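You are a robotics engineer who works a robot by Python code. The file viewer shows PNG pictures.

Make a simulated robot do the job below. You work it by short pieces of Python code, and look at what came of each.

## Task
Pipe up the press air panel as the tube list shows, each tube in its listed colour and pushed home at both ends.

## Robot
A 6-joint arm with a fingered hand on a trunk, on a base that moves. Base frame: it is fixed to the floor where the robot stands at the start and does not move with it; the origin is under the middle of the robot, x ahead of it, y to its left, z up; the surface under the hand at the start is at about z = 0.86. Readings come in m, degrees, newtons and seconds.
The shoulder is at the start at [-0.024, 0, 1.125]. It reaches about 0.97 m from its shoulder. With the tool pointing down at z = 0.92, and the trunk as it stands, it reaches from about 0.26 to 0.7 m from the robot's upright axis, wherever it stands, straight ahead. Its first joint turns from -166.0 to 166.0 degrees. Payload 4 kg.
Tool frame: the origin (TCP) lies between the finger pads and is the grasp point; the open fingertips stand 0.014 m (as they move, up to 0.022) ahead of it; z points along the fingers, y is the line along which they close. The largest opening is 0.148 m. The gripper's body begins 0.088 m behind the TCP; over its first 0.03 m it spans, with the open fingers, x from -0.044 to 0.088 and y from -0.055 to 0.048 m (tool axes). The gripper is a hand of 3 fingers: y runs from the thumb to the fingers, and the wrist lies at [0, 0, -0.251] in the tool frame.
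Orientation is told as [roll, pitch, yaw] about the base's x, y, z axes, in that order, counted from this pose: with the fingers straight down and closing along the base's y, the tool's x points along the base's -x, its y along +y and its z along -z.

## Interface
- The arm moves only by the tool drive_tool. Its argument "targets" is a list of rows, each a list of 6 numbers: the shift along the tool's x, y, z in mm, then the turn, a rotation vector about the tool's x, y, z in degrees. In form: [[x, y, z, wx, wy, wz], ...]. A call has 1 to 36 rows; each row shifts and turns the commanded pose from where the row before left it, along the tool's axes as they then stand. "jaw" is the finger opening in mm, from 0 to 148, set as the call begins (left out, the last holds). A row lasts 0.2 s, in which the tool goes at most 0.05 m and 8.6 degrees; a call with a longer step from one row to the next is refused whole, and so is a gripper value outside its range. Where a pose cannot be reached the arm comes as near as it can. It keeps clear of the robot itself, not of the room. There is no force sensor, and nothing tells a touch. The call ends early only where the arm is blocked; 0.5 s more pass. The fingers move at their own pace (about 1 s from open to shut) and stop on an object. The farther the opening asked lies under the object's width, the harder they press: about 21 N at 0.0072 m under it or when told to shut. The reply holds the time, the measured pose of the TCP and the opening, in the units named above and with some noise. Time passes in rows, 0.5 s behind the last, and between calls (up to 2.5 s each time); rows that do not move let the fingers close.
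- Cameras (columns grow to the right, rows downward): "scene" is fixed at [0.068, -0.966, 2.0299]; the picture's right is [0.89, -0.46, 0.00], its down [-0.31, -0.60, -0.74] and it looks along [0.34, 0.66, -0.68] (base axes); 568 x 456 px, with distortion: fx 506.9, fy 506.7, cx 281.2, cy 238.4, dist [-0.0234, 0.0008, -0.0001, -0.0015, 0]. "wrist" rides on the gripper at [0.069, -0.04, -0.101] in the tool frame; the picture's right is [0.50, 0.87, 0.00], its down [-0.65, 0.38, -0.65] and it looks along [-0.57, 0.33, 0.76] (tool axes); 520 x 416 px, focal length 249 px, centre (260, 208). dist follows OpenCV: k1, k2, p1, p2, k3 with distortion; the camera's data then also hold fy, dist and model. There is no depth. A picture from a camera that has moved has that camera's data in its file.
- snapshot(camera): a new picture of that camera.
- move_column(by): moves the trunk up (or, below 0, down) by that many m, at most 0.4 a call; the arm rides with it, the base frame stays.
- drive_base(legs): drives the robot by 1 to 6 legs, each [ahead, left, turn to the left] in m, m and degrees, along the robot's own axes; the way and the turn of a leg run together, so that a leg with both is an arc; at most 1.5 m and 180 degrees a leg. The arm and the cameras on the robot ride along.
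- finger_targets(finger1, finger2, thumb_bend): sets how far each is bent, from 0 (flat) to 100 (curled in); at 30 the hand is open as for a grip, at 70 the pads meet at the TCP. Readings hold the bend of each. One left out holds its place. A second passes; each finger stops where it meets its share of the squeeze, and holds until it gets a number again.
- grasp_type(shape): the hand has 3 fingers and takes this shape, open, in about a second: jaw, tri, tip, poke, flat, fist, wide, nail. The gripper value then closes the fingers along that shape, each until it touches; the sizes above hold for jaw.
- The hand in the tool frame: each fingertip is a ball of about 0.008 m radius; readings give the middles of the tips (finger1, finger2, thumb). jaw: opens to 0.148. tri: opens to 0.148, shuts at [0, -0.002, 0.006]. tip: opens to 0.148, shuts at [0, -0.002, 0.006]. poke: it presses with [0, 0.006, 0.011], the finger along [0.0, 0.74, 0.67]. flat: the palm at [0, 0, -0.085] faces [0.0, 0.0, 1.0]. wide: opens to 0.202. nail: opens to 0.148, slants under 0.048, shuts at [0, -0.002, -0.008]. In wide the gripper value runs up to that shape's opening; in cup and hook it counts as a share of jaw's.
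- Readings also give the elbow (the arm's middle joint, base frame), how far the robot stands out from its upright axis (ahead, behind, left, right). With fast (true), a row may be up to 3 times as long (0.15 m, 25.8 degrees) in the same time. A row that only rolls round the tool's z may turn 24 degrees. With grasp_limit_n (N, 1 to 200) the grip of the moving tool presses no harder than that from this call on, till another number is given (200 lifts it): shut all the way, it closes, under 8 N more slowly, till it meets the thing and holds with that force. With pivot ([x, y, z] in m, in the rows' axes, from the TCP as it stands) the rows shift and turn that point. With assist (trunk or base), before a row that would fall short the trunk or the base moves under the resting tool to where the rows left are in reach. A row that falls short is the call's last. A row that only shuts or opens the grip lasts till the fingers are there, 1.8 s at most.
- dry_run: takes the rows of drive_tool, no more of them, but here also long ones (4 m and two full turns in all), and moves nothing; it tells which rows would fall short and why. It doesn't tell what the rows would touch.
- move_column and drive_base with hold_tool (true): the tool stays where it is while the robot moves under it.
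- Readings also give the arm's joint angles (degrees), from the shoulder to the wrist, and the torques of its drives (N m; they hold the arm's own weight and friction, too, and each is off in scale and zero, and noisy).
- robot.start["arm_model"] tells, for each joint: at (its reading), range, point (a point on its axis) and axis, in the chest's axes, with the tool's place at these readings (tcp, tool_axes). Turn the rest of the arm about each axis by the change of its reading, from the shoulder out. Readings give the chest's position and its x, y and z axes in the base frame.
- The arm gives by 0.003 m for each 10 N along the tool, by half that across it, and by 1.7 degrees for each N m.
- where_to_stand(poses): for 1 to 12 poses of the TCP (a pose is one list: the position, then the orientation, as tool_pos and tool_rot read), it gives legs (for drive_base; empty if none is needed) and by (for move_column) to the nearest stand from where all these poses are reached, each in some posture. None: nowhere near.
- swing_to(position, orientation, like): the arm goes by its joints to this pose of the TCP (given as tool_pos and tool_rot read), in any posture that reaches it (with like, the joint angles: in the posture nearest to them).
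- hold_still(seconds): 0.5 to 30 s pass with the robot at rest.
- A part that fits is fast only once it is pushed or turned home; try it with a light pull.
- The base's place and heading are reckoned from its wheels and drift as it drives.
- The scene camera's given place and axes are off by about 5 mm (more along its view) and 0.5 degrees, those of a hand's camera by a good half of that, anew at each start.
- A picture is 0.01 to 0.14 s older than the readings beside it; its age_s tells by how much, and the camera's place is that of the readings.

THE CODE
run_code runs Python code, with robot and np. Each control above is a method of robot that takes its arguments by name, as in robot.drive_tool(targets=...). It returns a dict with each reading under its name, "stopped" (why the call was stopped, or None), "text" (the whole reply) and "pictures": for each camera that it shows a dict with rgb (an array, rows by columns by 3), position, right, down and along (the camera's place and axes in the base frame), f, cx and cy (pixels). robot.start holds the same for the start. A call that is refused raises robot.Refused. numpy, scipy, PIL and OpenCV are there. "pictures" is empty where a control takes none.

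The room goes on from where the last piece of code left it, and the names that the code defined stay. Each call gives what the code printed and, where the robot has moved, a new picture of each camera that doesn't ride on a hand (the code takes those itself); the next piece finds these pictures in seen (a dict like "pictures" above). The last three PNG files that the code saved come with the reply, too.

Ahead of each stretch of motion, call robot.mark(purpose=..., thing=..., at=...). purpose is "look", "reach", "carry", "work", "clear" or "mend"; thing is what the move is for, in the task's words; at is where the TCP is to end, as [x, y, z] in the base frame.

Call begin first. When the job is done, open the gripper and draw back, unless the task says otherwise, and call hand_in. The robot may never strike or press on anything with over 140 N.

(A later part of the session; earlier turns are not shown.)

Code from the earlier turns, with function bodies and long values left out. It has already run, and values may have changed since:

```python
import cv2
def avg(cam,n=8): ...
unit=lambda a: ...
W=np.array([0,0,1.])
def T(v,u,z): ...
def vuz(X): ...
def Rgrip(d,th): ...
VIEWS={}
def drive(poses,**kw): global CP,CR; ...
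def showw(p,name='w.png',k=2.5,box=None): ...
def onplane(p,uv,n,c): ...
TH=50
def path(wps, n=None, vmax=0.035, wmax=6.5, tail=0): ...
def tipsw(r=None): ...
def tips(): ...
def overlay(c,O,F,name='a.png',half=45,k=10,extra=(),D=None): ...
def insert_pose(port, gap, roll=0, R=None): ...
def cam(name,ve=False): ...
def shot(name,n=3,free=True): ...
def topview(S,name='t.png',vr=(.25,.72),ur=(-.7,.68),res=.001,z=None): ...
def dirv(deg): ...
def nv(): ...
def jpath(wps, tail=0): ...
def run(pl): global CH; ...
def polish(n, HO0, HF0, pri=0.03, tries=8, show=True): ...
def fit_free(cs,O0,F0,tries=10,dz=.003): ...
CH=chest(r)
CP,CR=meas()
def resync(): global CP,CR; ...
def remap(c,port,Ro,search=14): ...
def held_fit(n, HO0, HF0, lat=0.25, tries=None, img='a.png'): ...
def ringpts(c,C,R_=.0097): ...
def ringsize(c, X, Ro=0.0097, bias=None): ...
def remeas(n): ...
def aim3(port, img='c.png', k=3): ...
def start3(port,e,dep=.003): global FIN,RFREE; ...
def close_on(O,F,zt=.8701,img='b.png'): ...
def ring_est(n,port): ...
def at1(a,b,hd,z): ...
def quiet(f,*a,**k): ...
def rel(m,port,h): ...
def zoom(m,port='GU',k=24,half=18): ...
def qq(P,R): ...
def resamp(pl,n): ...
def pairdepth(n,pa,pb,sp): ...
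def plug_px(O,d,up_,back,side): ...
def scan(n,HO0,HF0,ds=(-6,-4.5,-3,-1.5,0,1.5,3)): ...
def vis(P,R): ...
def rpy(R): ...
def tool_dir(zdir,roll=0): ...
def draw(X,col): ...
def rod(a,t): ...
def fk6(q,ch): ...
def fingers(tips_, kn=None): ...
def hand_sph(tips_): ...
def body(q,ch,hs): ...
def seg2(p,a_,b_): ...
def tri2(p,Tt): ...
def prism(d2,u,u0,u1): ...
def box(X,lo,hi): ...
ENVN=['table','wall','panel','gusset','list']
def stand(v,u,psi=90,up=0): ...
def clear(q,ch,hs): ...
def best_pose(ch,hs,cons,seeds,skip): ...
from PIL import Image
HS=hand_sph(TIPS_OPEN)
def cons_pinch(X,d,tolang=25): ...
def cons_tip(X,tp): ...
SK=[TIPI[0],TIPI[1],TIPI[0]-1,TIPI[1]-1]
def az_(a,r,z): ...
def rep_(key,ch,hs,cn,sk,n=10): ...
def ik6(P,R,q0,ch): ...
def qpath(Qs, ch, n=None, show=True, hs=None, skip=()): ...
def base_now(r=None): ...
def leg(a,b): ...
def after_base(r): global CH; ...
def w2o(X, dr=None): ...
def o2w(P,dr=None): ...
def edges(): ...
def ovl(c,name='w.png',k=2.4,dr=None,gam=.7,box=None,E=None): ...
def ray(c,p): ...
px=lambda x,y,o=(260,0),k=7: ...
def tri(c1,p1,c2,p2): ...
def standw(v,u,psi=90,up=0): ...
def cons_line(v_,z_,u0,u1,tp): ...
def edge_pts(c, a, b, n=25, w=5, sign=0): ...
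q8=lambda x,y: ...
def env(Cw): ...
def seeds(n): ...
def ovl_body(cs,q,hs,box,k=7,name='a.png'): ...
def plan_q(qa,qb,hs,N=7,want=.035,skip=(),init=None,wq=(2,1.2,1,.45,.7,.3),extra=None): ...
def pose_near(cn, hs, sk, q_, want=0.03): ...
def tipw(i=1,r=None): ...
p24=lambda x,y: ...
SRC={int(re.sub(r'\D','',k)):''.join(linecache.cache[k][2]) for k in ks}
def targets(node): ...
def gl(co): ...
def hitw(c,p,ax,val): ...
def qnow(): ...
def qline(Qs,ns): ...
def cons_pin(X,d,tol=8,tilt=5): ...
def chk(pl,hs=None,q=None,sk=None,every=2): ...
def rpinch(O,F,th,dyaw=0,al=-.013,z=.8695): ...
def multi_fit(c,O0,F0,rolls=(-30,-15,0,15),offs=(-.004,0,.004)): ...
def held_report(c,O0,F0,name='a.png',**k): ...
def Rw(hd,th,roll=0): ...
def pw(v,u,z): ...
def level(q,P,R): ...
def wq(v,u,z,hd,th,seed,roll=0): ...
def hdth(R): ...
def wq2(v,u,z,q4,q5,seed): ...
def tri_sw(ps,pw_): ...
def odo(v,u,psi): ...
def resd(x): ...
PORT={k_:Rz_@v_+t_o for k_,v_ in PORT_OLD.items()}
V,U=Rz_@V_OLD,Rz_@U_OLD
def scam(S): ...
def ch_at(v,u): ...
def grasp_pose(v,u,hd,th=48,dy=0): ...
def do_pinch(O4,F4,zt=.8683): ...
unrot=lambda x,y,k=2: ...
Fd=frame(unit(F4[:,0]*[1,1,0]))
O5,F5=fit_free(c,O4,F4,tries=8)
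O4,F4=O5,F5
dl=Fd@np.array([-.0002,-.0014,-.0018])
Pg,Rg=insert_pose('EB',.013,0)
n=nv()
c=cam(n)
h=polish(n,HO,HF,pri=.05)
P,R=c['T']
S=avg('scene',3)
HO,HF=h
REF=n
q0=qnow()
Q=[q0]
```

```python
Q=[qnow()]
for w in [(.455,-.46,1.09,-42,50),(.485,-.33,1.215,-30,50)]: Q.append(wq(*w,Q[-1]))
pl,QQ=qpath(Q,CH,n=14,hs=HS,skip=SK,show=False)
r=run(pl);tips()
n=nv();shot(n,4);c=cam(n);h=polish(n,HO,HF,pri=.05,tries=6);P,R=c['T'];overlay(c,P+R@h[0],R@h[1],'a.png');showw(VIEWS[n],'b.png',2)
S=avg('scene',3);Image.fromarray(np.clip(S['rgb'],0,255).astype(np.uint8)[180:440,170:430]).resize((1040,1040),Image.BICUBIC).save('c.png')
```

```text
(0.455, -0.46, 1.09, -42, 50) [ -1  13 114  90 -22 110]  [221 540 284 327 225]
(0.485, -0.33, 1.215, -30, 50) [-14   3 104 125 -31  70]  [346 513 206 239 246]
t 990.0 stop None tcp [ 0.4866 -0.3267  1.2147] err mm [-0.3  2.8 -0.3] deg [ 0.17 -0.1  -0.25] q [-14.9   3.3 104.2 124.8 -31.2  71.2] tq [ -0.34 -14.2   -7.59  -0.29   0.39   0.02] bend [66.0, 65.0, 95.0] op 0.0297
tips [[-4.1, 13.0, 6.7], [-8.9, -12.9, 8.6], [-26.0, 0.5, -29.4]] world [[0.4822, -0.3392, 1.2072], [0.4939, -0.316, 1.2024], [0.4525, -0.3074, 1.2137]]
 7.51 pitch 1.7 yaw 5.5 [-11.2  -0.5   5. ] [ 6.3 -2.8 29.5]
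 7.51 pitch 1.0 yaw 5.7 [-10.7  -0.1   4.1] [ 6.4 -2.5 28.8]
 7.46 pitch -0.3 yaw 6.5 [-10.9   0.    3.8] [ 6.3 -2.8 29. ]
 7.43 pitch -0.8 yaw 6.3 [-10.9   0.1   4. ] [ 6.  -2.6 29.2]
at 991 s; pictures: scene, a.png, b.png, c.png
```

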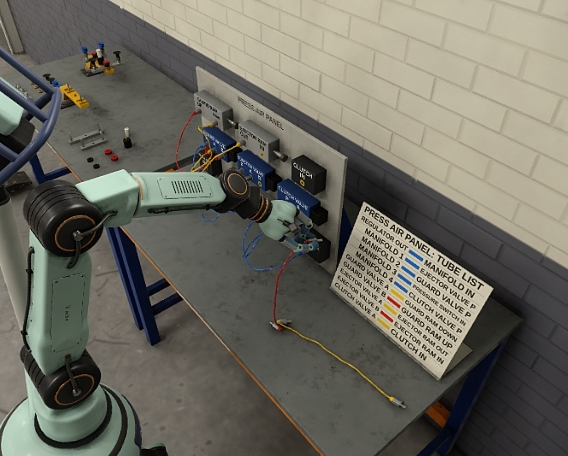

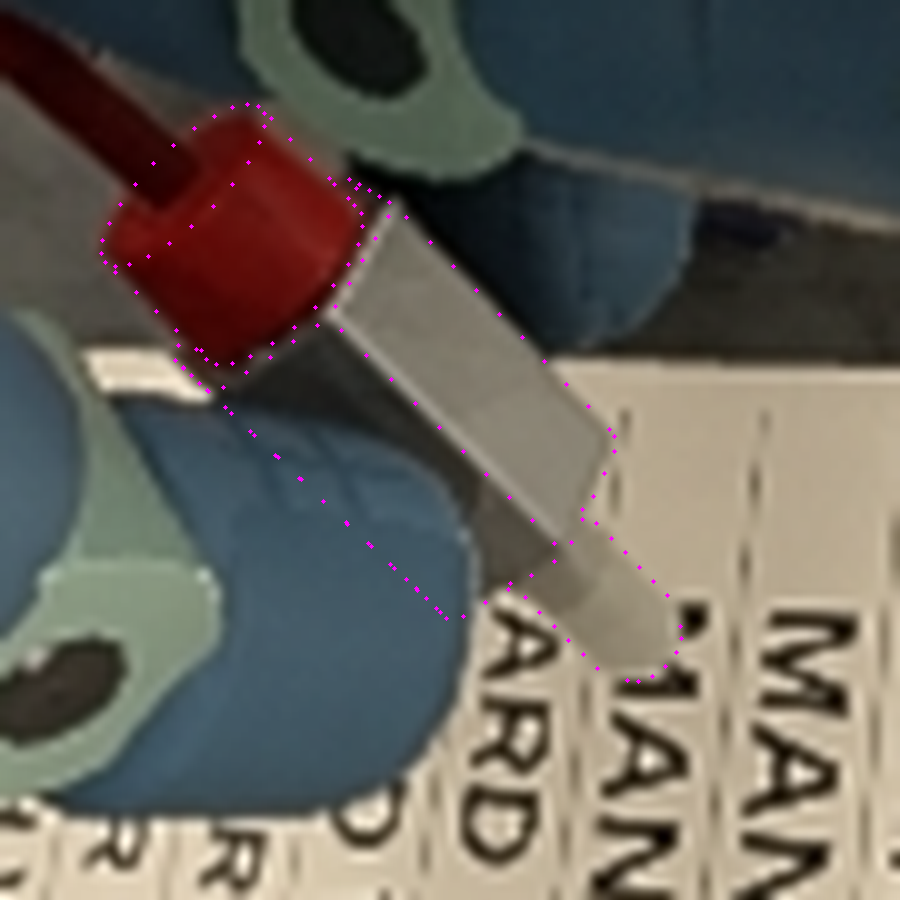

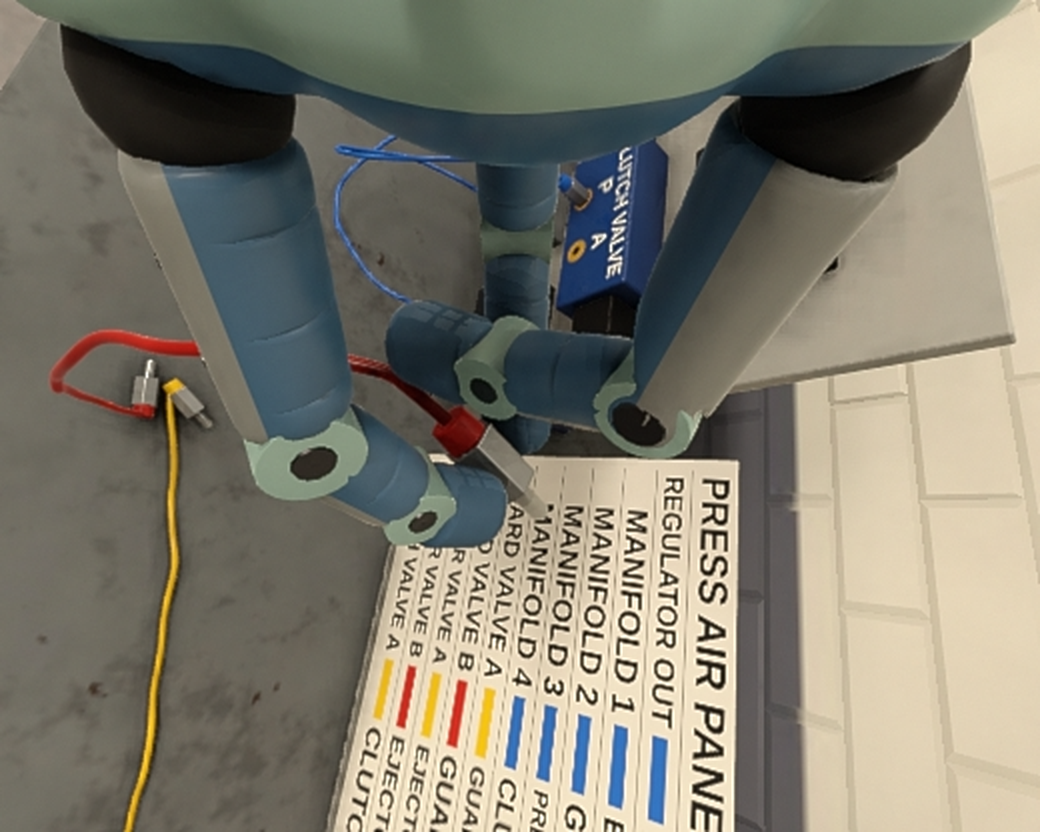

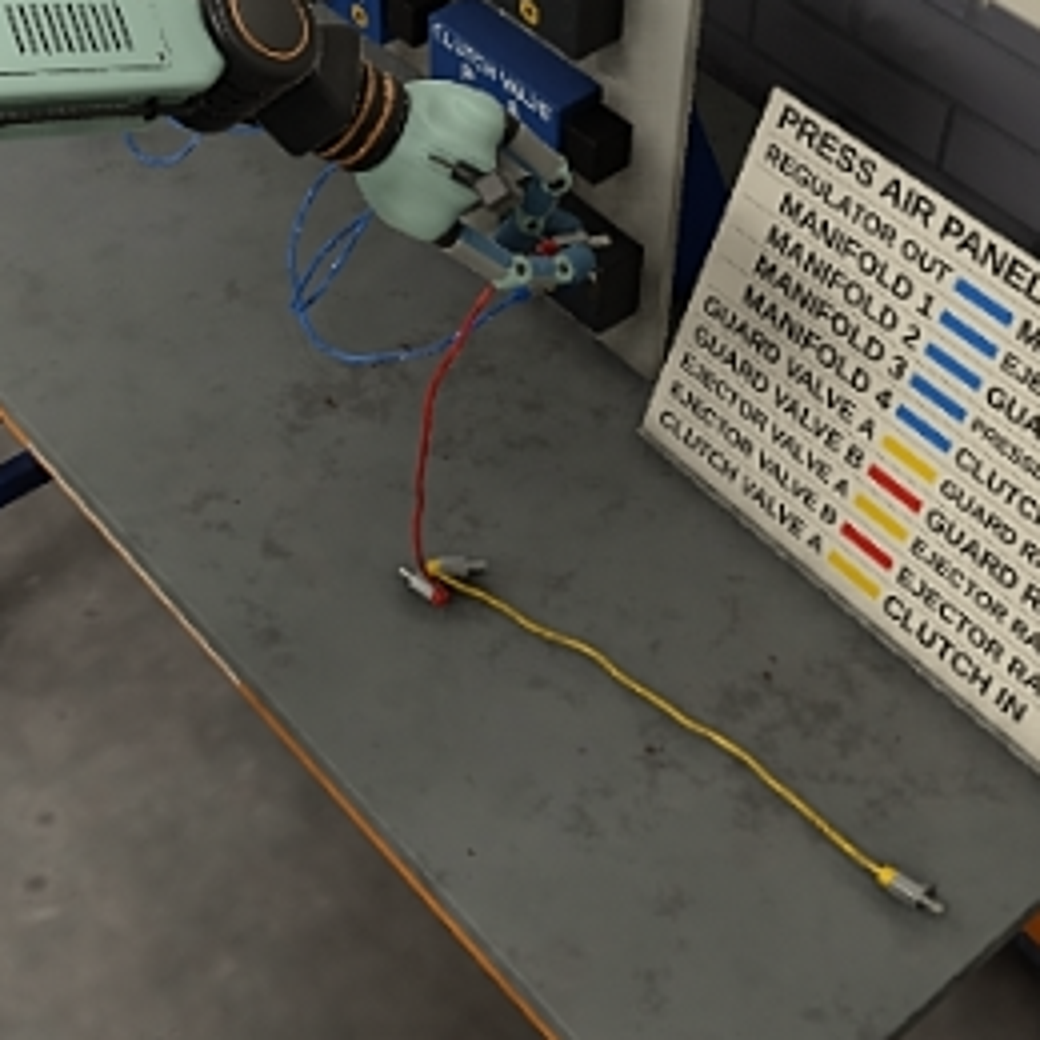

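```python
HO,HF=h;REF=n
Q=[qnow()]
for w in [(.487,-.30,1.285,-26,50),(.49,-.24,1.315,-20,50),(.49,-.165,1.31,-12,50)]: Q.append(wq(*w,Q[-1]))
pl,QQ=qpath(Q,CH,n=12,hs=HS,skip=SK,show=False)
r=run(pl);tips()
n=nv();shot(n,1);c=cam(n);h=polish(n,HO,HF,pri=.05,tries=4);showw(VIEWS[n],'b.png',2)
S=avg('scene',1);Image.fromarray(np.clip(S['rgb'],0,255).astype(np.uint8)[130:390,150:410]).resize((1040,1040),Image.BICUBIC).save('c.png')
```

```text
(0.487, -0.3, 1.285, -26, 50) [-18   0  96 138 -38  55]  [406 513 196 236 272]
(0.49, -0.24, 1.315, -20, 50) [-24   0  92 140 -42  50]  [404 512 186 225 287]
(0.49, -0.165, 1.31, -12, 50) [-31   1  92 139 -41  50]  [402 514 188 220 299]
t 994.2 stop None tcp [ 0.4931 -0.1663  1.3118] err mm [ 1.1 -1.7  1.8] deg [-0.1   0.02  0.05] q [-31.1   0.9  92.  139.5 -40.9  49.9] tq [  0.01 -12.86  -8.09  -0.28   0.74   0.04] bend [66.0, 65.0, 95.0] op 0.0297
tips [[-4.1, 13.0, 6.7], [-8.9, -12.9, 8.6], [-26.0, 0.5, -29.4]] world [[0.4928, -0.1795, 1.3044], [0.4966, -0.1538, 1.2994], [0.4546, -0.1586, 1.3108]]
 8.90 pitch 3.8 yaw 5.4 [-10.5   0.    3.8] [ 7.5 -2.2 27.7]
 8.89 pitch 3.6 yaw 5.3 [-10.5   0.    3.8] [ 7.4 -2.2 27.8]
 8.89 pitch 4.1 yaw 5.2 [-10.7  -0.2   4.2] [ 7.4 -2.4 28. ]
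 8.89 pitch 3.5 yaw 5.5 [-10.2   0.3   3.3] [ 7.5 -2.  27.3]
at 996 s; pictures: scene, b.png, c.png
```

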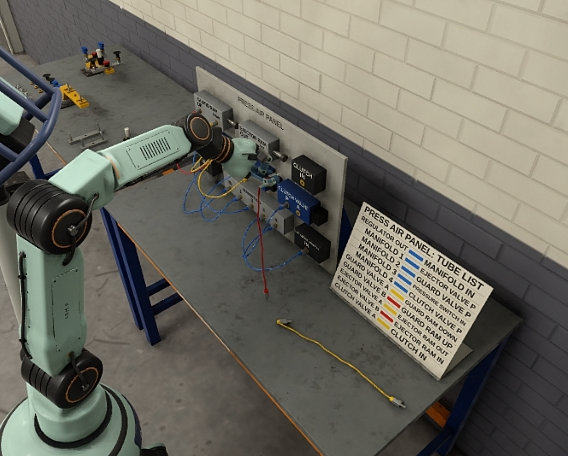

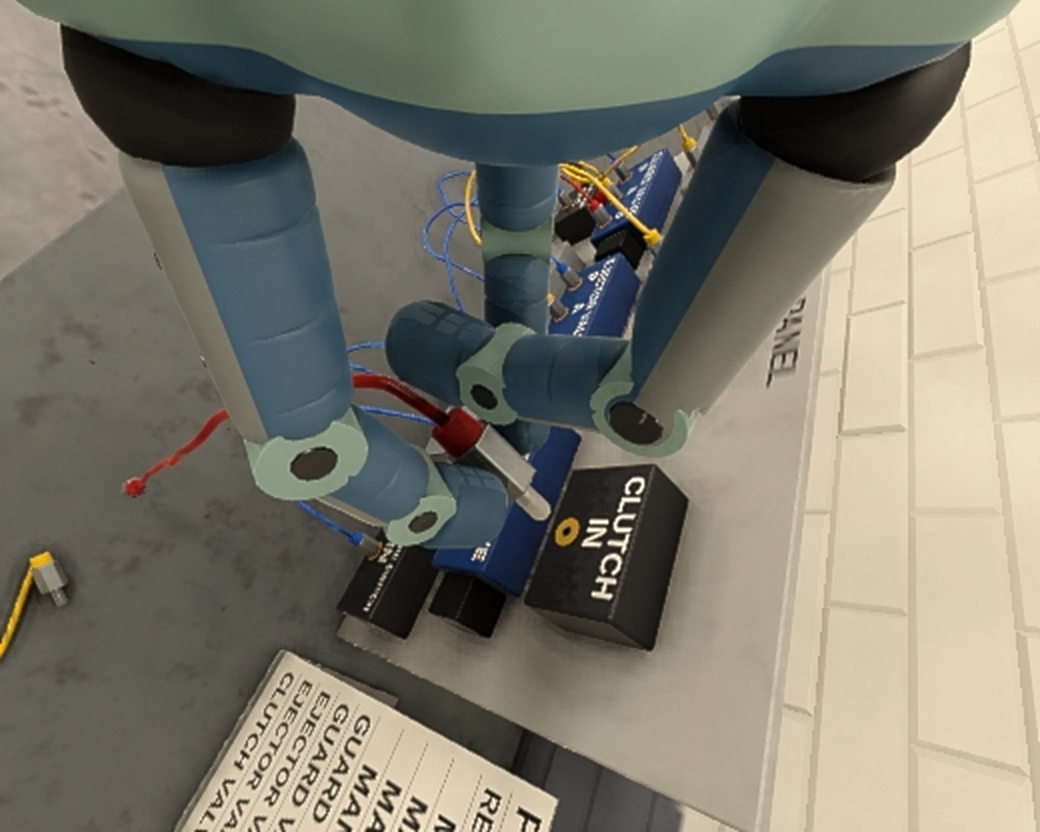

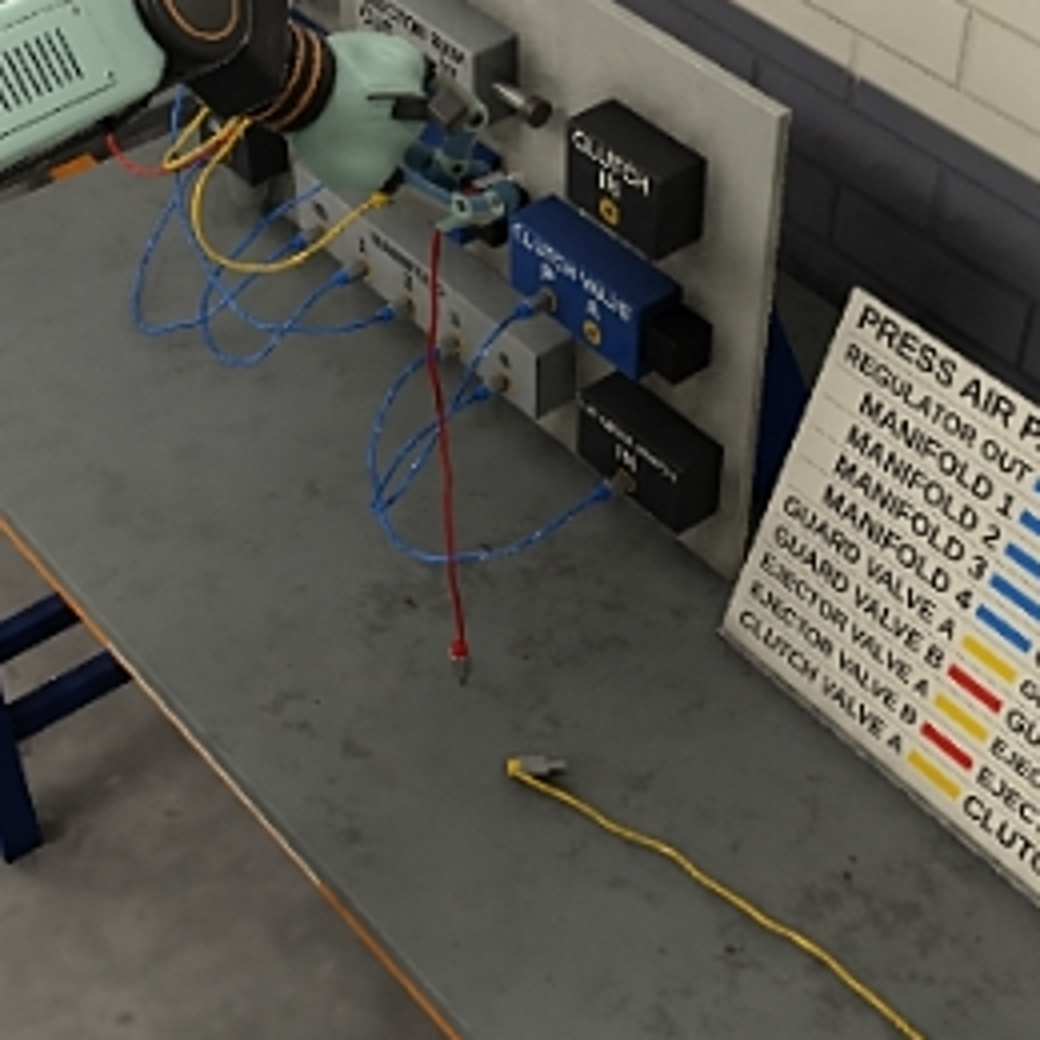

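```python
def tri2(c,pw_,cs,ps):
    r1=unit(ray(c,519-(pw_[0]-.5)/2,415-(pw_[1]-.5)/2));r2=unit(ray(cs,*ps));A=np.stack([r1,-r2],1);t=np.linalg.lstsq(A,cs['position']-c['position'],rcond=None)[0];X1=c['position']+t[0]*r1;X2=cs['position']+t[1]*r2
    print('miss %.1f'%(1000*np.linalg.norm(X1-X2)),np.round(vuz(X1),3));return X1
```

```text
at 996 s; pictures: none, as the robot has not moved
```

```python
cs=scam(S);X=tri2(c,(134,487),cs,(264.4,292.2))
print(np.round(vuz(onplane(cs,np.array([265.5,301.]),V,X@V)),3))
Q=[qnow()]
for w in [(.475,-.135,1.283,-8,50),(.475,-.085,1.255,-4,50),(.475,0,1.225,0,50),(.475,.085,1.18,4,50),(.53,.09,1.10,2,50)]:
    Q.append(wq(*w,Q[-1]))
Pg,Rg=insert_pose('EB',.014,-3);print(np.round(vuz(Pg),4),hdth(Rg),qq(Pg,Rg))
```

```text
miss 9.2 [ 0.448 -0.189  0.925]
[ 0.448 -0.178  0.875]
Traceback (most recent call last):
  File "code471", line 5, in <module>
    Q.append(wq(*w,Q[-1]))
             ~~^^^^^^^^^^
  File "code415", line 2, in wq
    q,e=ik6(pw(v,u,z),Rw(hd,th,roll),seed,CH);D=clear(q,CH,HS)[0].copy();D[SK,0]=1;print((v,u,z,hd,th),np.round(q).astype(int),'%.0e'%e if e>1e-3 else '',np.round(D.min(0)*1000).astype(int));return q
                                                ~~~~~^^^^^^^^^
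  File "code362", line 21, in clear
    C,rr,P,R=body(q,ch,hs);return env(C)-rr[:,None],C,P,R
                                  ~~~^^^
  File "code383", line 6, in env
    X=o2w(Cw);p=X[:,[0,2]];t2=tri2(p,[(.64,.86),(.78,.86),(.715,1.05)])
                              ~~~~^^^^^^^^^^^^^^^^^^^^^^^^^^^^^^^^^^^^^
TypeError: tri2() missing 2 required positional arguments: 'cs' and 'ps'
at 996 s; pictures: none, as the robot has not moved
```

```python
stereo=tri2
s=SRC[362];k=s.index('def tri2');exec(s[k:s.index('def prism')])
Q=[qnow()]
for w in [(.455,-.125,1.292,-8,50),(.45,-.07,1.262,-4,50),(.45,0.02,1.228,0,50),(.455,.10,1.18,4,50),(.53,.09,1.10,2,50)]:
    Q.append(wq(*w,Q[-1]))
Pg,Rg=insert_pose('EB',.014,-3);print(np.round(vuz(Pg),4),hdth(Rg),qq(Pg,Rg))
ims=[]
for i in range(3):
    n=nv();shot(n,1);S=avg('scene',1)
    a=np.clip(S['rgb'],0,255).astype(np.uint8)[275:315,245:285];b=np.clip(cam(n)['rgb'],0,255).astype(np.uint8)[::-1,::-1][220:260,50:90]
    ims.append(np.vstack([cv2.resize(a,(400,400),interpolation=cv2.INTER_CUBIC),cv2.resize(b,(400,400),interpolation=cv2.INTER_CUBIC)]))
Image.fromarray(np.hstack(ims)).save('a.png')
```

```text
(0.455, -0.125, 1.292, -8, 50) [-37  -3 100 135 -39  56]  [400 551 225 252 331]
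(0.45, -0.07, 1.262, -4, 50) [-42   0 102 128 -37  64]  [393 557 231 258 346]
(0.45, 0.02, 1.228, 0, 50) [-51   8  99 121 -38  74]  [359 559 233 289 384]
(0.455, 0.1, 1.18, 4, 50) [-56  17  95 116 -37  81]  [311 552 226 331 422]
(0.53, 0.09, 1.1, 2, 50) [-50  29  88 109 -32  87]  [231 478 152 258 354]
[0.6027 0.0912 1.0747] (-6, 50, 3) [[-48, 44, 66, -62, 41, -103], [-48, 44, 66, 118, -41, 77]]
at 1000 s; pictures: a.png
```

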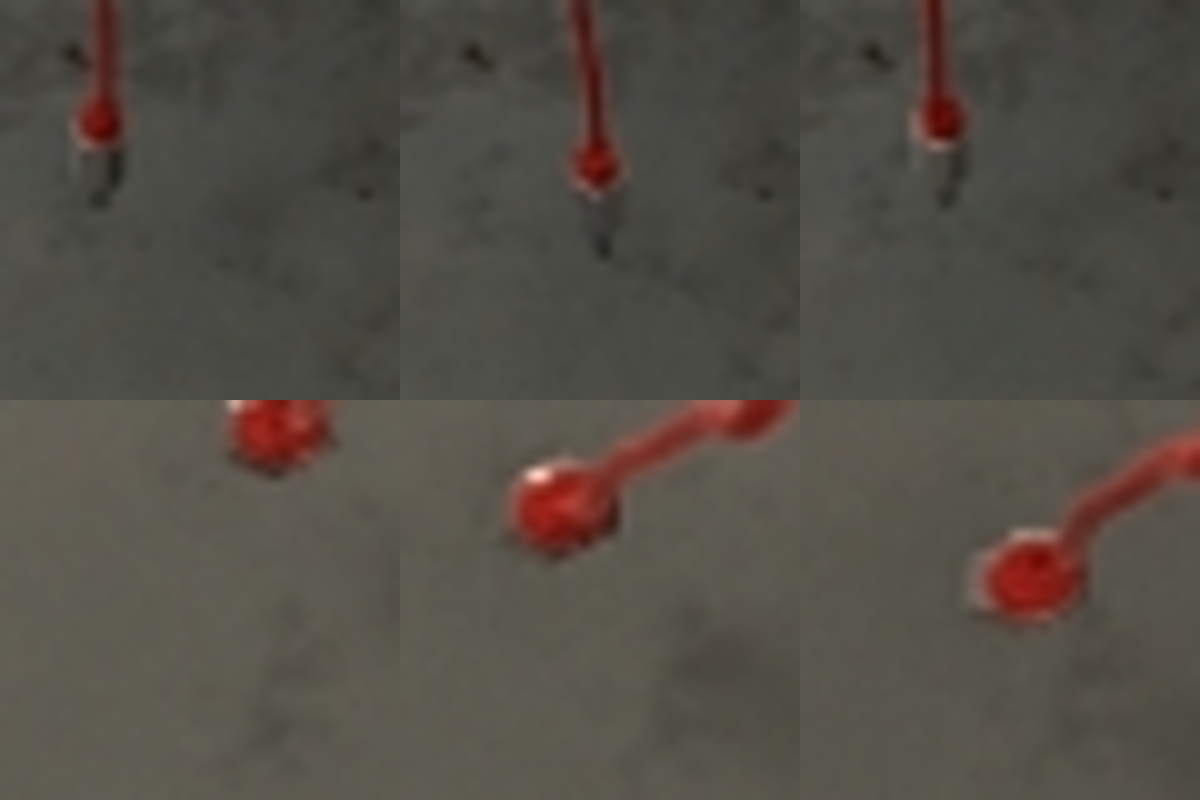

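```python
HO,HF=h
Q=[qnow()]
for w in [(.45,-.14,1.293,-9,50),(.443,-.08,1.262,-6,50),(.443,0.015,1.226,-3,50),(.45,.085,1.18,-2,50)]:
    Q.append(wq(*w,Q[-1]))
pl,QQ=qpath(Q,CH,n=18,hs=HS,skip=SK,show=False)
r=run(pl);tips()
n=nv();shot(n,2);c=cam(n);h=polish(n,HO,HF,pri=.05,tries=4);showw(VIEWS[n],'b.png',2)
S=avg('scene',3);topview(S)
```

```text
(0.45, -0.14, 1.293, -9, 50) [-35  -4 101 135 -39  56]  [401 556 230 255 332]
(0.443, -0.08, 1.262, -6, 50) [-42  -1 104 127 -38  66]  [393 564 238 263 348]
(0.443, 0.015, 1.226, -3, 50) [-52   8 100 120 -41  78]  [357 565 239 294 386]
(0.45, 0.085, 1.18, -2, 50) [-57  17  95 115 -43  86]  [311 558 232 328 417]
t 1006.3 stop None tcp [0.4529 0.085  1.1799] err mm [ 0.9 -0.5 -0.1] deg [ 0.29 -0.21 -0.25] q [-57.1  16.9  95.2 114.3 -42.6  86.9] tq [ -1.57 -17.11  -7.39  -0.57   0.2    0.11] bend [66.0, 65.0, 97.0] op 0.0291
tips [[-4.1, 13.0, 6.7], [-8.9, -12.9, 8.6], [-26.0, 0.5, -29.4]] world [[0.4549, 0.0719, 1.1724], [0.4543, 0.0979, 1.1676], [0.4136, 0.086, 1.1787]]
 6.88 pitch 4.5 yaw 6.2 [-10.4  -0.2   5.1] [ 6.8 -2.8 28.4]
 6.85 pitch 4.7 yaw 6.2 [-10.4  -0.1   5. ] [ 6.8 -2.7 28.3]
 6.65 pitch 2.7 yaw 7.0 [-10.4   0.1   4.6] [ 6.5 -2.8 28.4]
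 6.34 pitch 3.1 yaw 4.6 [-10.    0.9   4.2] [ 6.7 -1.  27.9]
at 1008 s; pictures: scene, b.png, t.png
```

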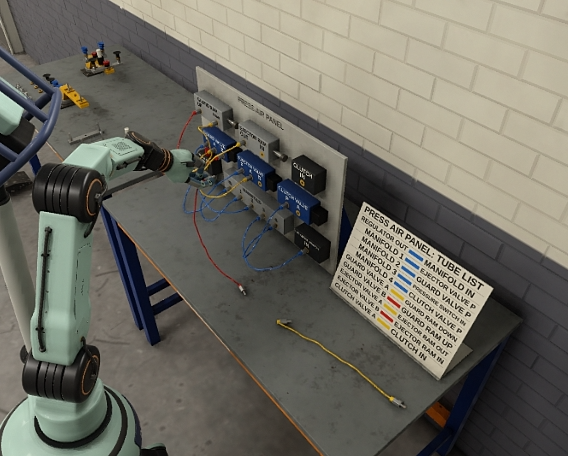

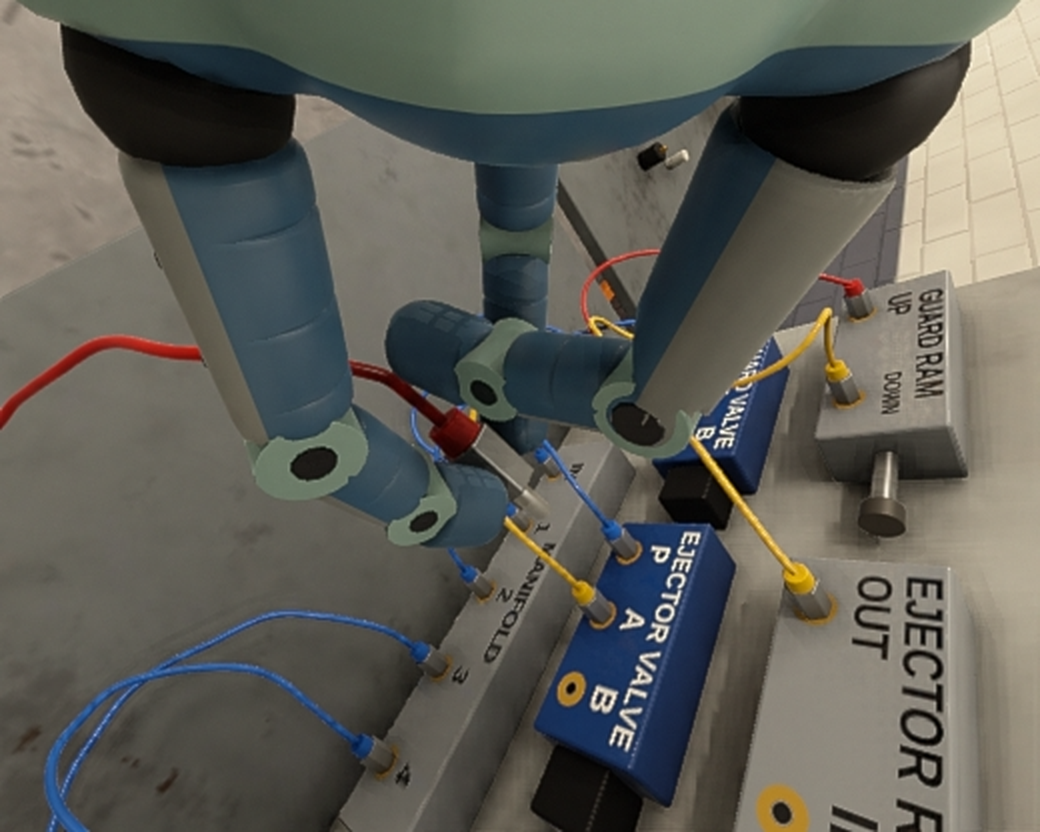

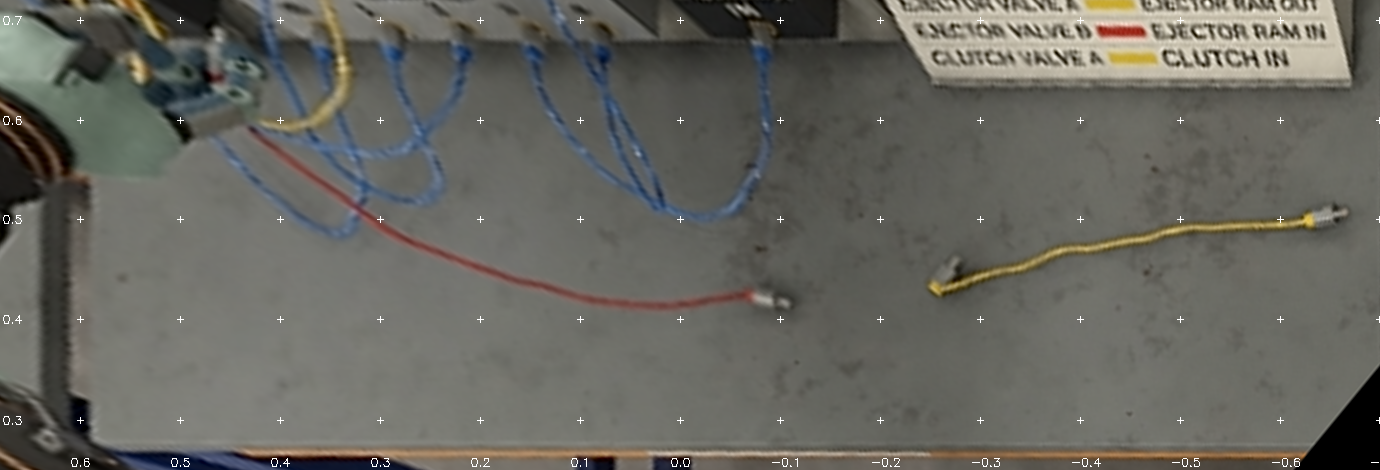

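```python
n=nv();shot(n,6);NFAR=n
for p in('EB','EI','EA'):
    try: ring_est(n,p)
    except Exception as e: print(p,e)
pairdepth(n,'EB','EA',.048)
for hd in(-102,-92,-80,-65):
    for th in(45,50,60):
        Pg_,R_=grasp_pose(.418,-.097,hd,th);q,e=ik6(Pg_,R_,[-40,40,110,70,-60,150],CH);D=clear(q,CH,HS)[0].copy();D[SK,0]=1;print(hd,th,np.round(q).astype(int),'%.0e'%e,np.round(D.min(0)*1000).astype(int))
print([j['range'] for j in robot.start['arm_model']['joints']] if 'joints' in robot.start['arm_model'] else robot.start['arm_model'].keys())
```

```text
los [ 0.74  0.21 -0.65] plane [-0.  -0.5 -2.5] size [ 1.6 -0.  -4. ] free blur 0.21 [ 5.4  1.  -7.3] 120
los [ 0.91  0.23 -0.33] plane [0.  9.6 4.6] size [-86.8  -9.3  38.9] free blur 0.59 [-62.8  -3.4  29.7] 19
los [ 0.71  0.34 -0.62] plane [-0.  -0.9 -0.5] size [-6.9 -4.   5.2] free blur 1.41 [ 39.3  18.3 -35.8] 71
spacing [  0.   -48.11  -0.54] -> ring [-0.5 -0.7 -2. ]
-102 45 [-42  61  61 143 -88 146] 7e-07 [ 15 501 175 238 239]
-102 50 [-43  65  56 141 -93 145] 7e-07 [ 12 498 172 239 239]
-102 60 [ -44   73   45  136 -105  143] 1e-06 [  6 492 166 239 239]
-92 45 [-44  57  70 138 -81 143] 5e-07 [ 15 532 206 250 247]
-92 50 [-45  60  66 136 -86 144] 6e-07 [ 12 531 205 250 247]
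-92 60 [-46  67  59 131 -95 144] 8e-07 [  6 530 204 251 247]
-80 45 [-45  53  80 131 -72 142] 5e-07 [ 15 551 225 262 253]
-80 50 [-47  55  78 128 -77 144] 5e-07 [ 12 552 226 262 252]
-80 60 [-49  61  73 124 -86 146] 6e-07 [  6 552 226 262 252]
-65 45 [-47  48  93 120 -62 142] 4e-07 [ 15 568 242 274 259]
-65 50 [-48  50  91 117 -66 145] 4e-07 [ 12 569 243 274 259]
-65 60 [-50  55  88 112 -75 149] 4e-07 [  6 570 244 274 258]
dict_keys(['at', 'range', 'point', 'axis', 'slides', 'tcp', 'tool_axes'])
at 1010 s; pictures: none, as the robot has not moved
```

```python
print(np.round(robot.start['arm_model']['range']))
h=quiet(polish,NFAR,HO,HF,pri=.05);HO,HF=h
PORT['EB']=PORT['EB']-.0005*U-.002*W
Pg,Rg=insert_pose('EB',.014,-3);print(np.round(vuz(Pg),4),hdth(Rg),qq(Pg,Rg))
robot.mark(purpose='carry',thing='red tube to EJECTOR VALVE B',at=[float(x) for x in Pg])
pl,QQ=jpath([(T(.48,.083,1.115),None,3,1),(Pg-.05*V+.008*W-.002*U,Rg,3,1),(Pg,Rg,4,1)]);print(np.round(QQ[::3]))
r=run(pl)
n=nv();shot(n,6,free=False);c=cam(n);tips()
C1,C0=ring_est(n,'EB')
h=polish(n,HO,HF,pri=.08);P,R=c['T'];overlay(c,P+R@h[0],R@h[1],'a.png',extra=[C1])
showw(VIEWS[n],'b.png',2);S=avg('scene',3);topview(S)
```

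```text
[[-164.  164.]
 [ -84.  118.]
 [   0.    0.]
 [   2.  147.]
 [-164.  164.]
 [-115.  115.]
 [-172.  172.]]
[0.6042 0.0909 1.0731] (-6, 46, 3) [[-48, 45, 61, -53, 45, -111], [-48, 45, 61, 127, -45, 69]]
rows 12 q min [-57.  18.  61. 115. -45.  69.] max [-48.  45.  94. 127. -43.  86.] end [-48.  45.  61. 127. -45.  69.] pitch [41. 44. 44. 44.]
[[-57.  18.  94. 115. -43.  86.]
 [-54.  26.  89. 118. -43.  82.]
 [-50.  37.  75. 121. -43.  78.]
 [-48.  43.  65. 125. -44.  71.]]
t 1012.7 stop None tcp [0.6039 0.0919 1.0717] err mm [-0.4  1.  -1.4] deg [ 0.14 -0.05  0.14] q [-47.5  45.   60.7 127.1 -44.3  68.6] tq [ -2.37 -25.28  -7.58  -0.54   0.43   0.09] bend [67.0, 65.0, 97.0] op 0.0292
tips [[-4.1, 13.0, 6.7], [-8.9, -12.9, 8.6], [-26.0, 0.5, -29.4]] world [[0.6043, 0.0784, 1.0648], [0.6051, 0.104, 1.0586], [0.5648, 0.0957, 1.0737]]
los [ 0.58  0.35 -0.74] plane [-0.   2.6 -2.4] size [-2.   1.4  0.1] free blur 0.13 [-1.7  1.6 -0.2] 120
 6.36 pitch 8.2 yaw 4.3 [-10.2   0.3   4.1] [ 8.6 -1.5 26.7]
 6.31 pitch 5.2 yaw 5.9 [-10.2  -0.    4.9] [ 7.  -2.5 27.9]
 6.31 pitch 5.5 yaw 5.8 [-10.2  -0.1   5. ] [ 7.  -2.5 28. ]
 6.30 pitch 5.6 yaw 5.8 [-10.3  -0.1   5.2] [ 7.  -2.6 28.1]
at 1013 s; pictures: scene, a.png, b.png, t.png
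```

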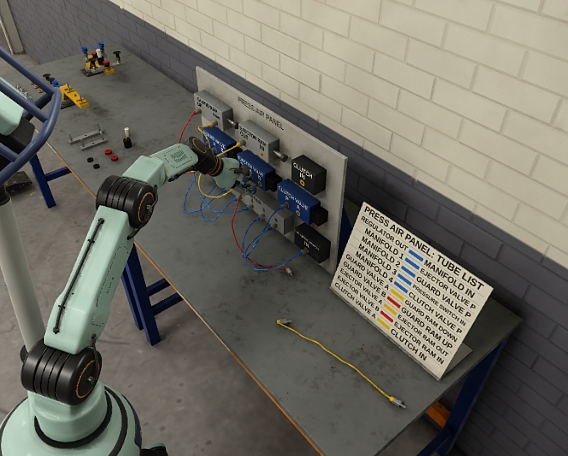

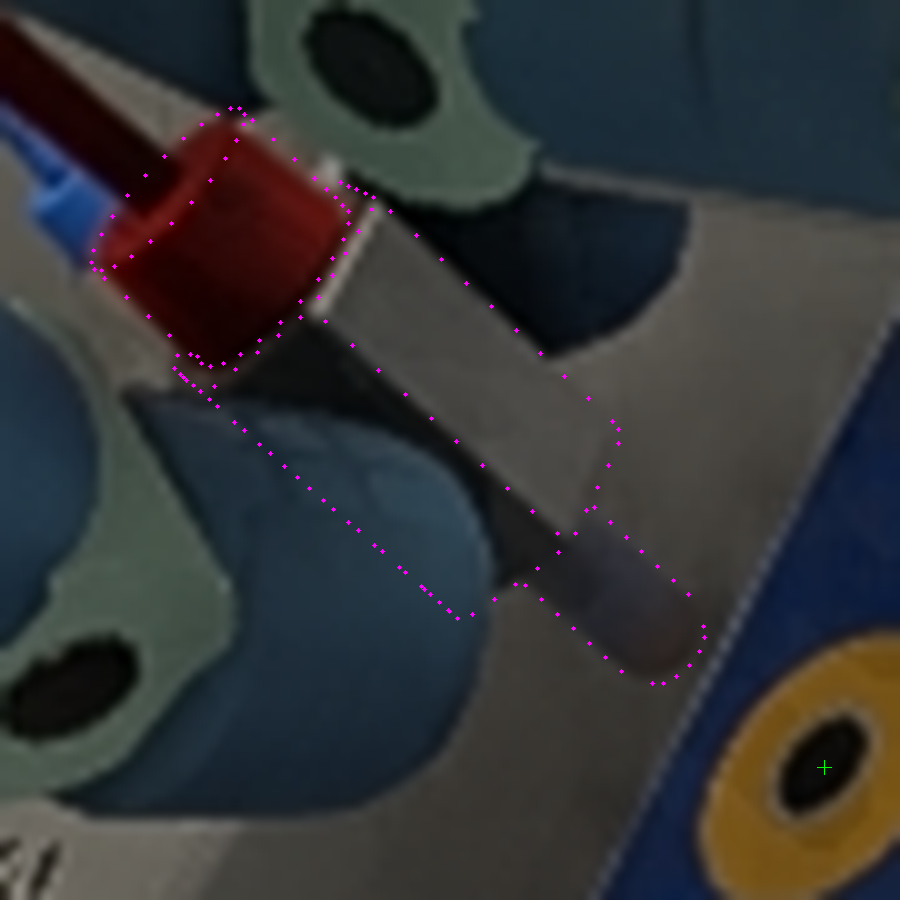

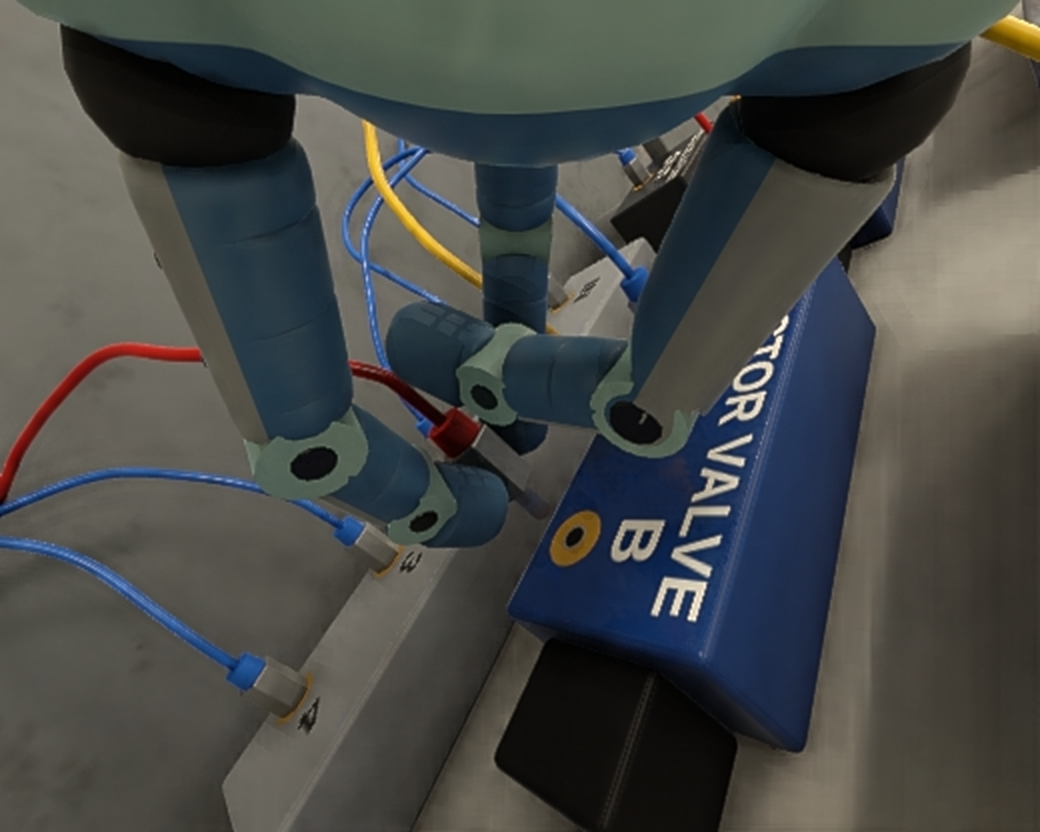

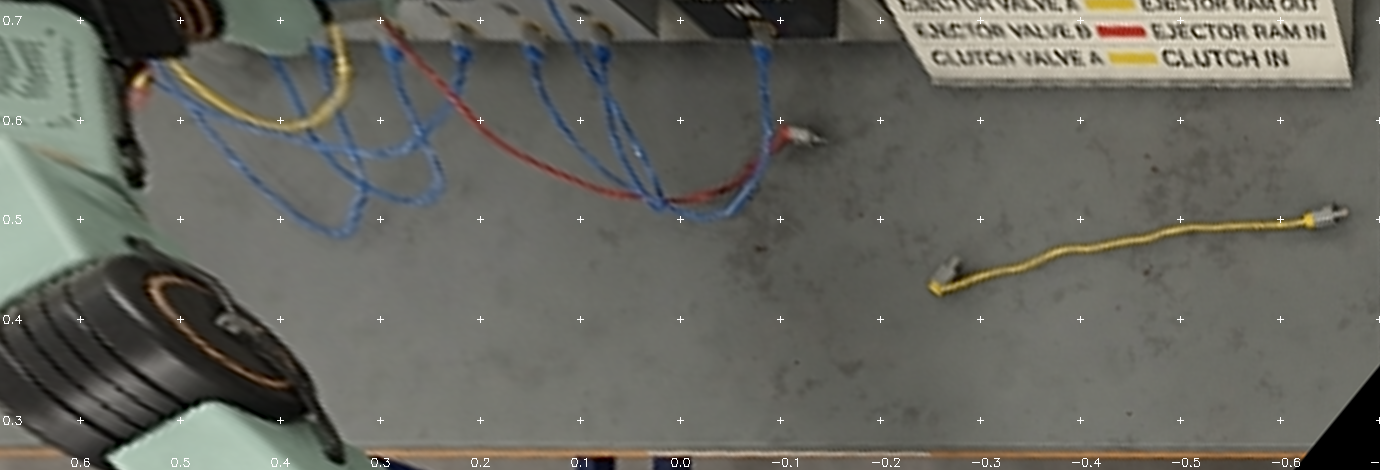

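```python
S=avg('scene',8);topview(S,'t.png',vr=(.42,.70),ur=(-.22,.2),res=.0004)
Image.fromarray(np.clip(S['rgb'],0,255).astype(np.uint8)[165:305,200:340]).resize((1120,1120),Image.BICUBIC).save('a.png')
print({k:np.round(vuz(v),3).tolist() for k,v in PORT.items()})
```

```text
{'GD': [0.643, 0.319, 1.181], 'EO': [0.642, 0.163, 1.181], 'EI': [0.643, 0.073, 1.181], 'CI': [0.643, -0.111, 1.18], 'GP': [0.643, 0.398, 1.061], 'GA': [0.643, 0.349, 1.061], 'GB': [0.643, 0.301, 1.06], 'EP': [0.643, 0.187, 1.061], 'EA': [0.642, 0.138, 1.06], 'EB': [0.643, 0.09, 1.059], 'CP': [0.643, -0.046, 1.061], 'CA': [0.643, -0.098, 1.061], 'RO': [0.643, 0.429, 0.941], 'MI': [0.643, 0.269, 0.94], 'M1': [0.643, 0.204, 0.94], 'M2': [0.643, 0.139, 0.94], 'M3': [0.643, 0.074, 0.94], 'M4': [0.643, 0.008, 0.94], 'PS': [0.643, -0.142, 0.94], 'GU': [0.643, 0.418, 1.18]}
at 1013 s; pictures: t.png, a.png
```

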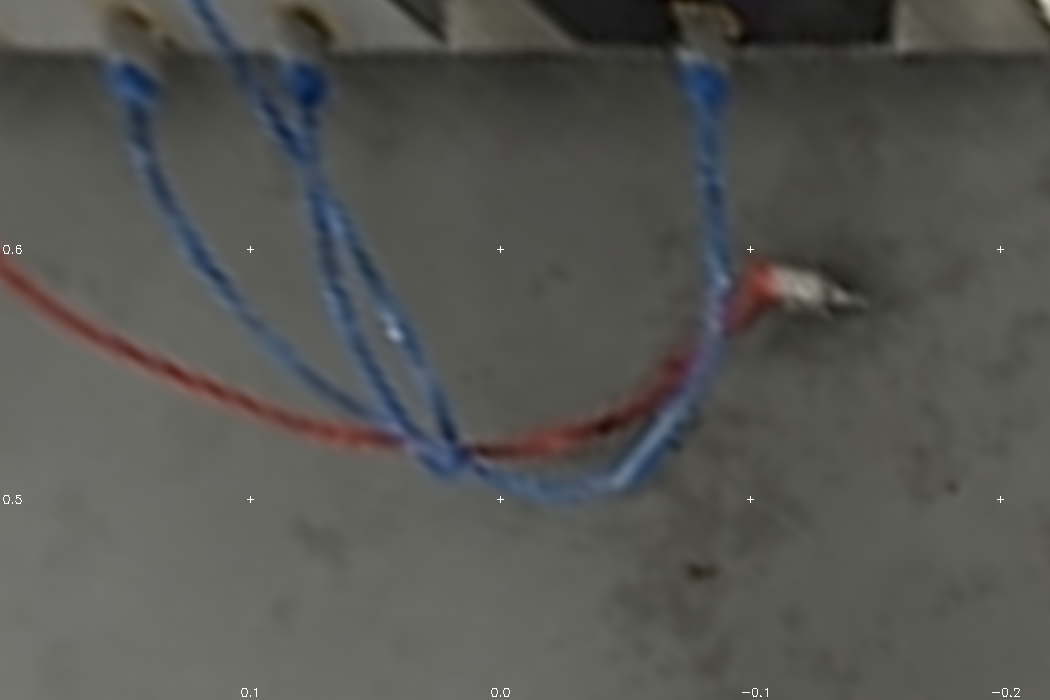

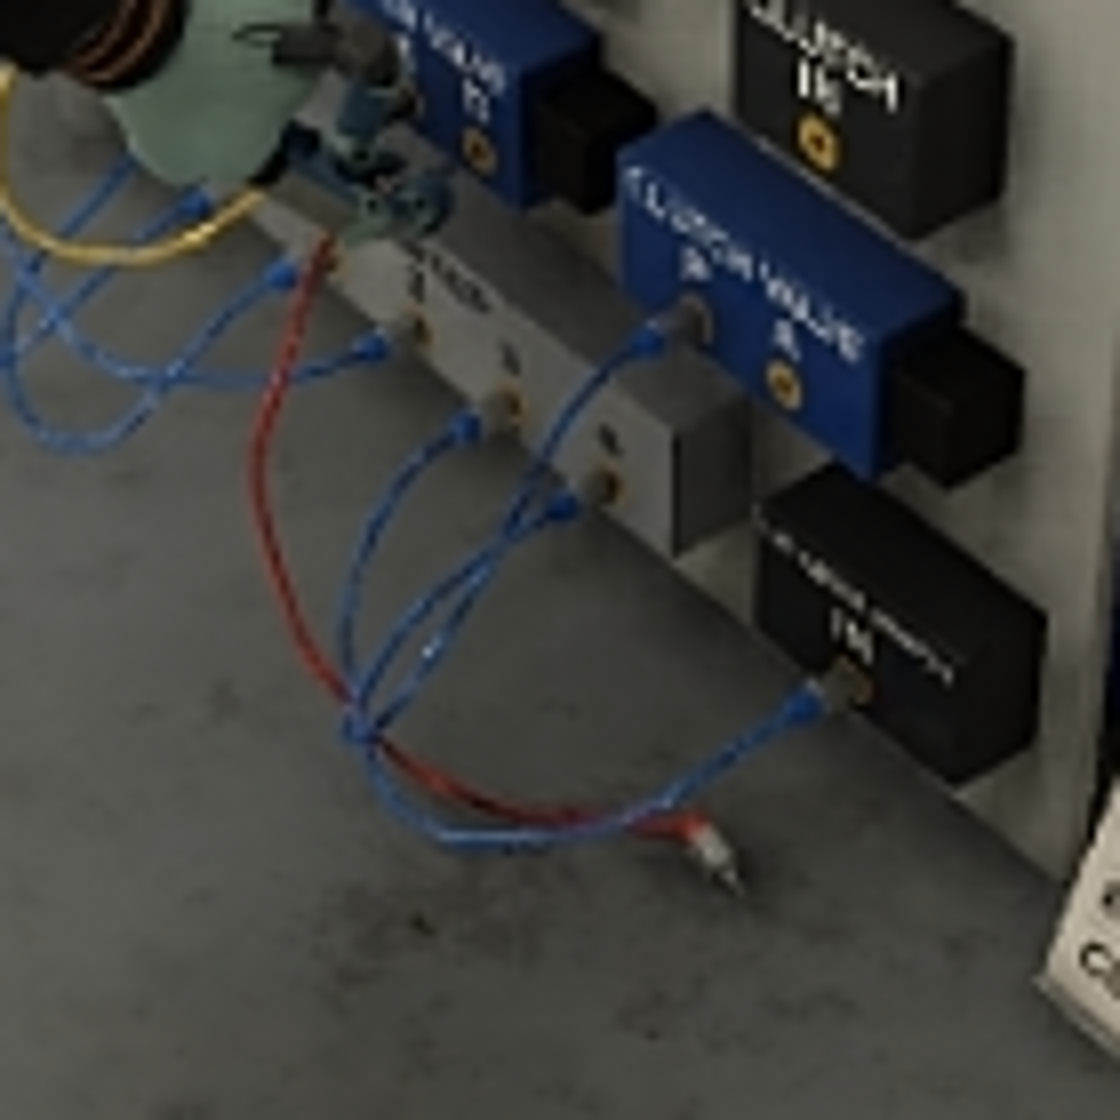

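```python
NEAR=n
robot.mark(purpose='mend',thing='red tube: draw its loose end out from under the blue loops',at=[float(x) for x in T(.41,.02,1.18)])
Q=[qnow()]
for w in [(.55,.088,1.08,-6,47),(.46,.065,1.105,-6,50),(.41,.02,1.175,-8,50)]:
    Q.append(wq(*w,Q[-1]))
pl,QQ=qpath(Q,CH,n=16,hs=HS,skip=SK,show=False)
r=run(pl);tips()
n=nv();shot(n,2);c=cam(n);h=polish(n,HO,HF,pri=.05,tries=4);showw(VIEWS[n],'b.png',2)
S=avg('scene',3);topview(S)
```

```text
(0.55, 0.088, 1.08, -6, 47) [-50  36  78 117 -39  84]  [213 457 131 250 344]
(0.46, 0.065, 1.105, -6, 50) [-55  22 100 104 -40 102]  [236 547 221 309 379]
(0.41, 0.02, 1.175, -8, 50) [-56   9 108 110 -45  96]  [306 596 270 326 400]
t 1016.9 stop None tcp [0.4107 0.0197 1.1758] err mm [-1.3 -0.8  0.8] deg [-0.18  0.13  0.35] q [-56.3   8.7 107.7 110.7 -44.9  95.1] tq [ -0.89 -13.34  -7.66  -0.43  -0.02   0.06] bend [67.0, 65.0, 97.0] op 0.0291
tips [[-4.1, 13.0, 6.7], [-8.9, -12.9, 8.6], [-26.0, 0.5, -29.4]] world [[0.4114, 0.0064, 1.1684], [0.4132, 0.0323, 1.1634], [0.3717, 0.0244, 1.1749]]
 8.02 pitch 6.2 yaw 5.9 [-10.1  -0.    5. ] [ 7.3 -2.5 27.7]
 8.01 pitch 6.4 yaw 5.8 [-10.3  -0.1   5.2] [ 7.2 -2.5 27.9]
 8.00 pitch 6.1 yaw 5.9 [-10.1   0.1   4.8] [ 7.3 -2.4 27.6]
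 7.90 pitch 6.6 yaw 5.6 [-10.5  -0.4   5.7] [ 7.1 -2.8 28.4]
at 1019 s; pictures: scene, b.png, t.png
```

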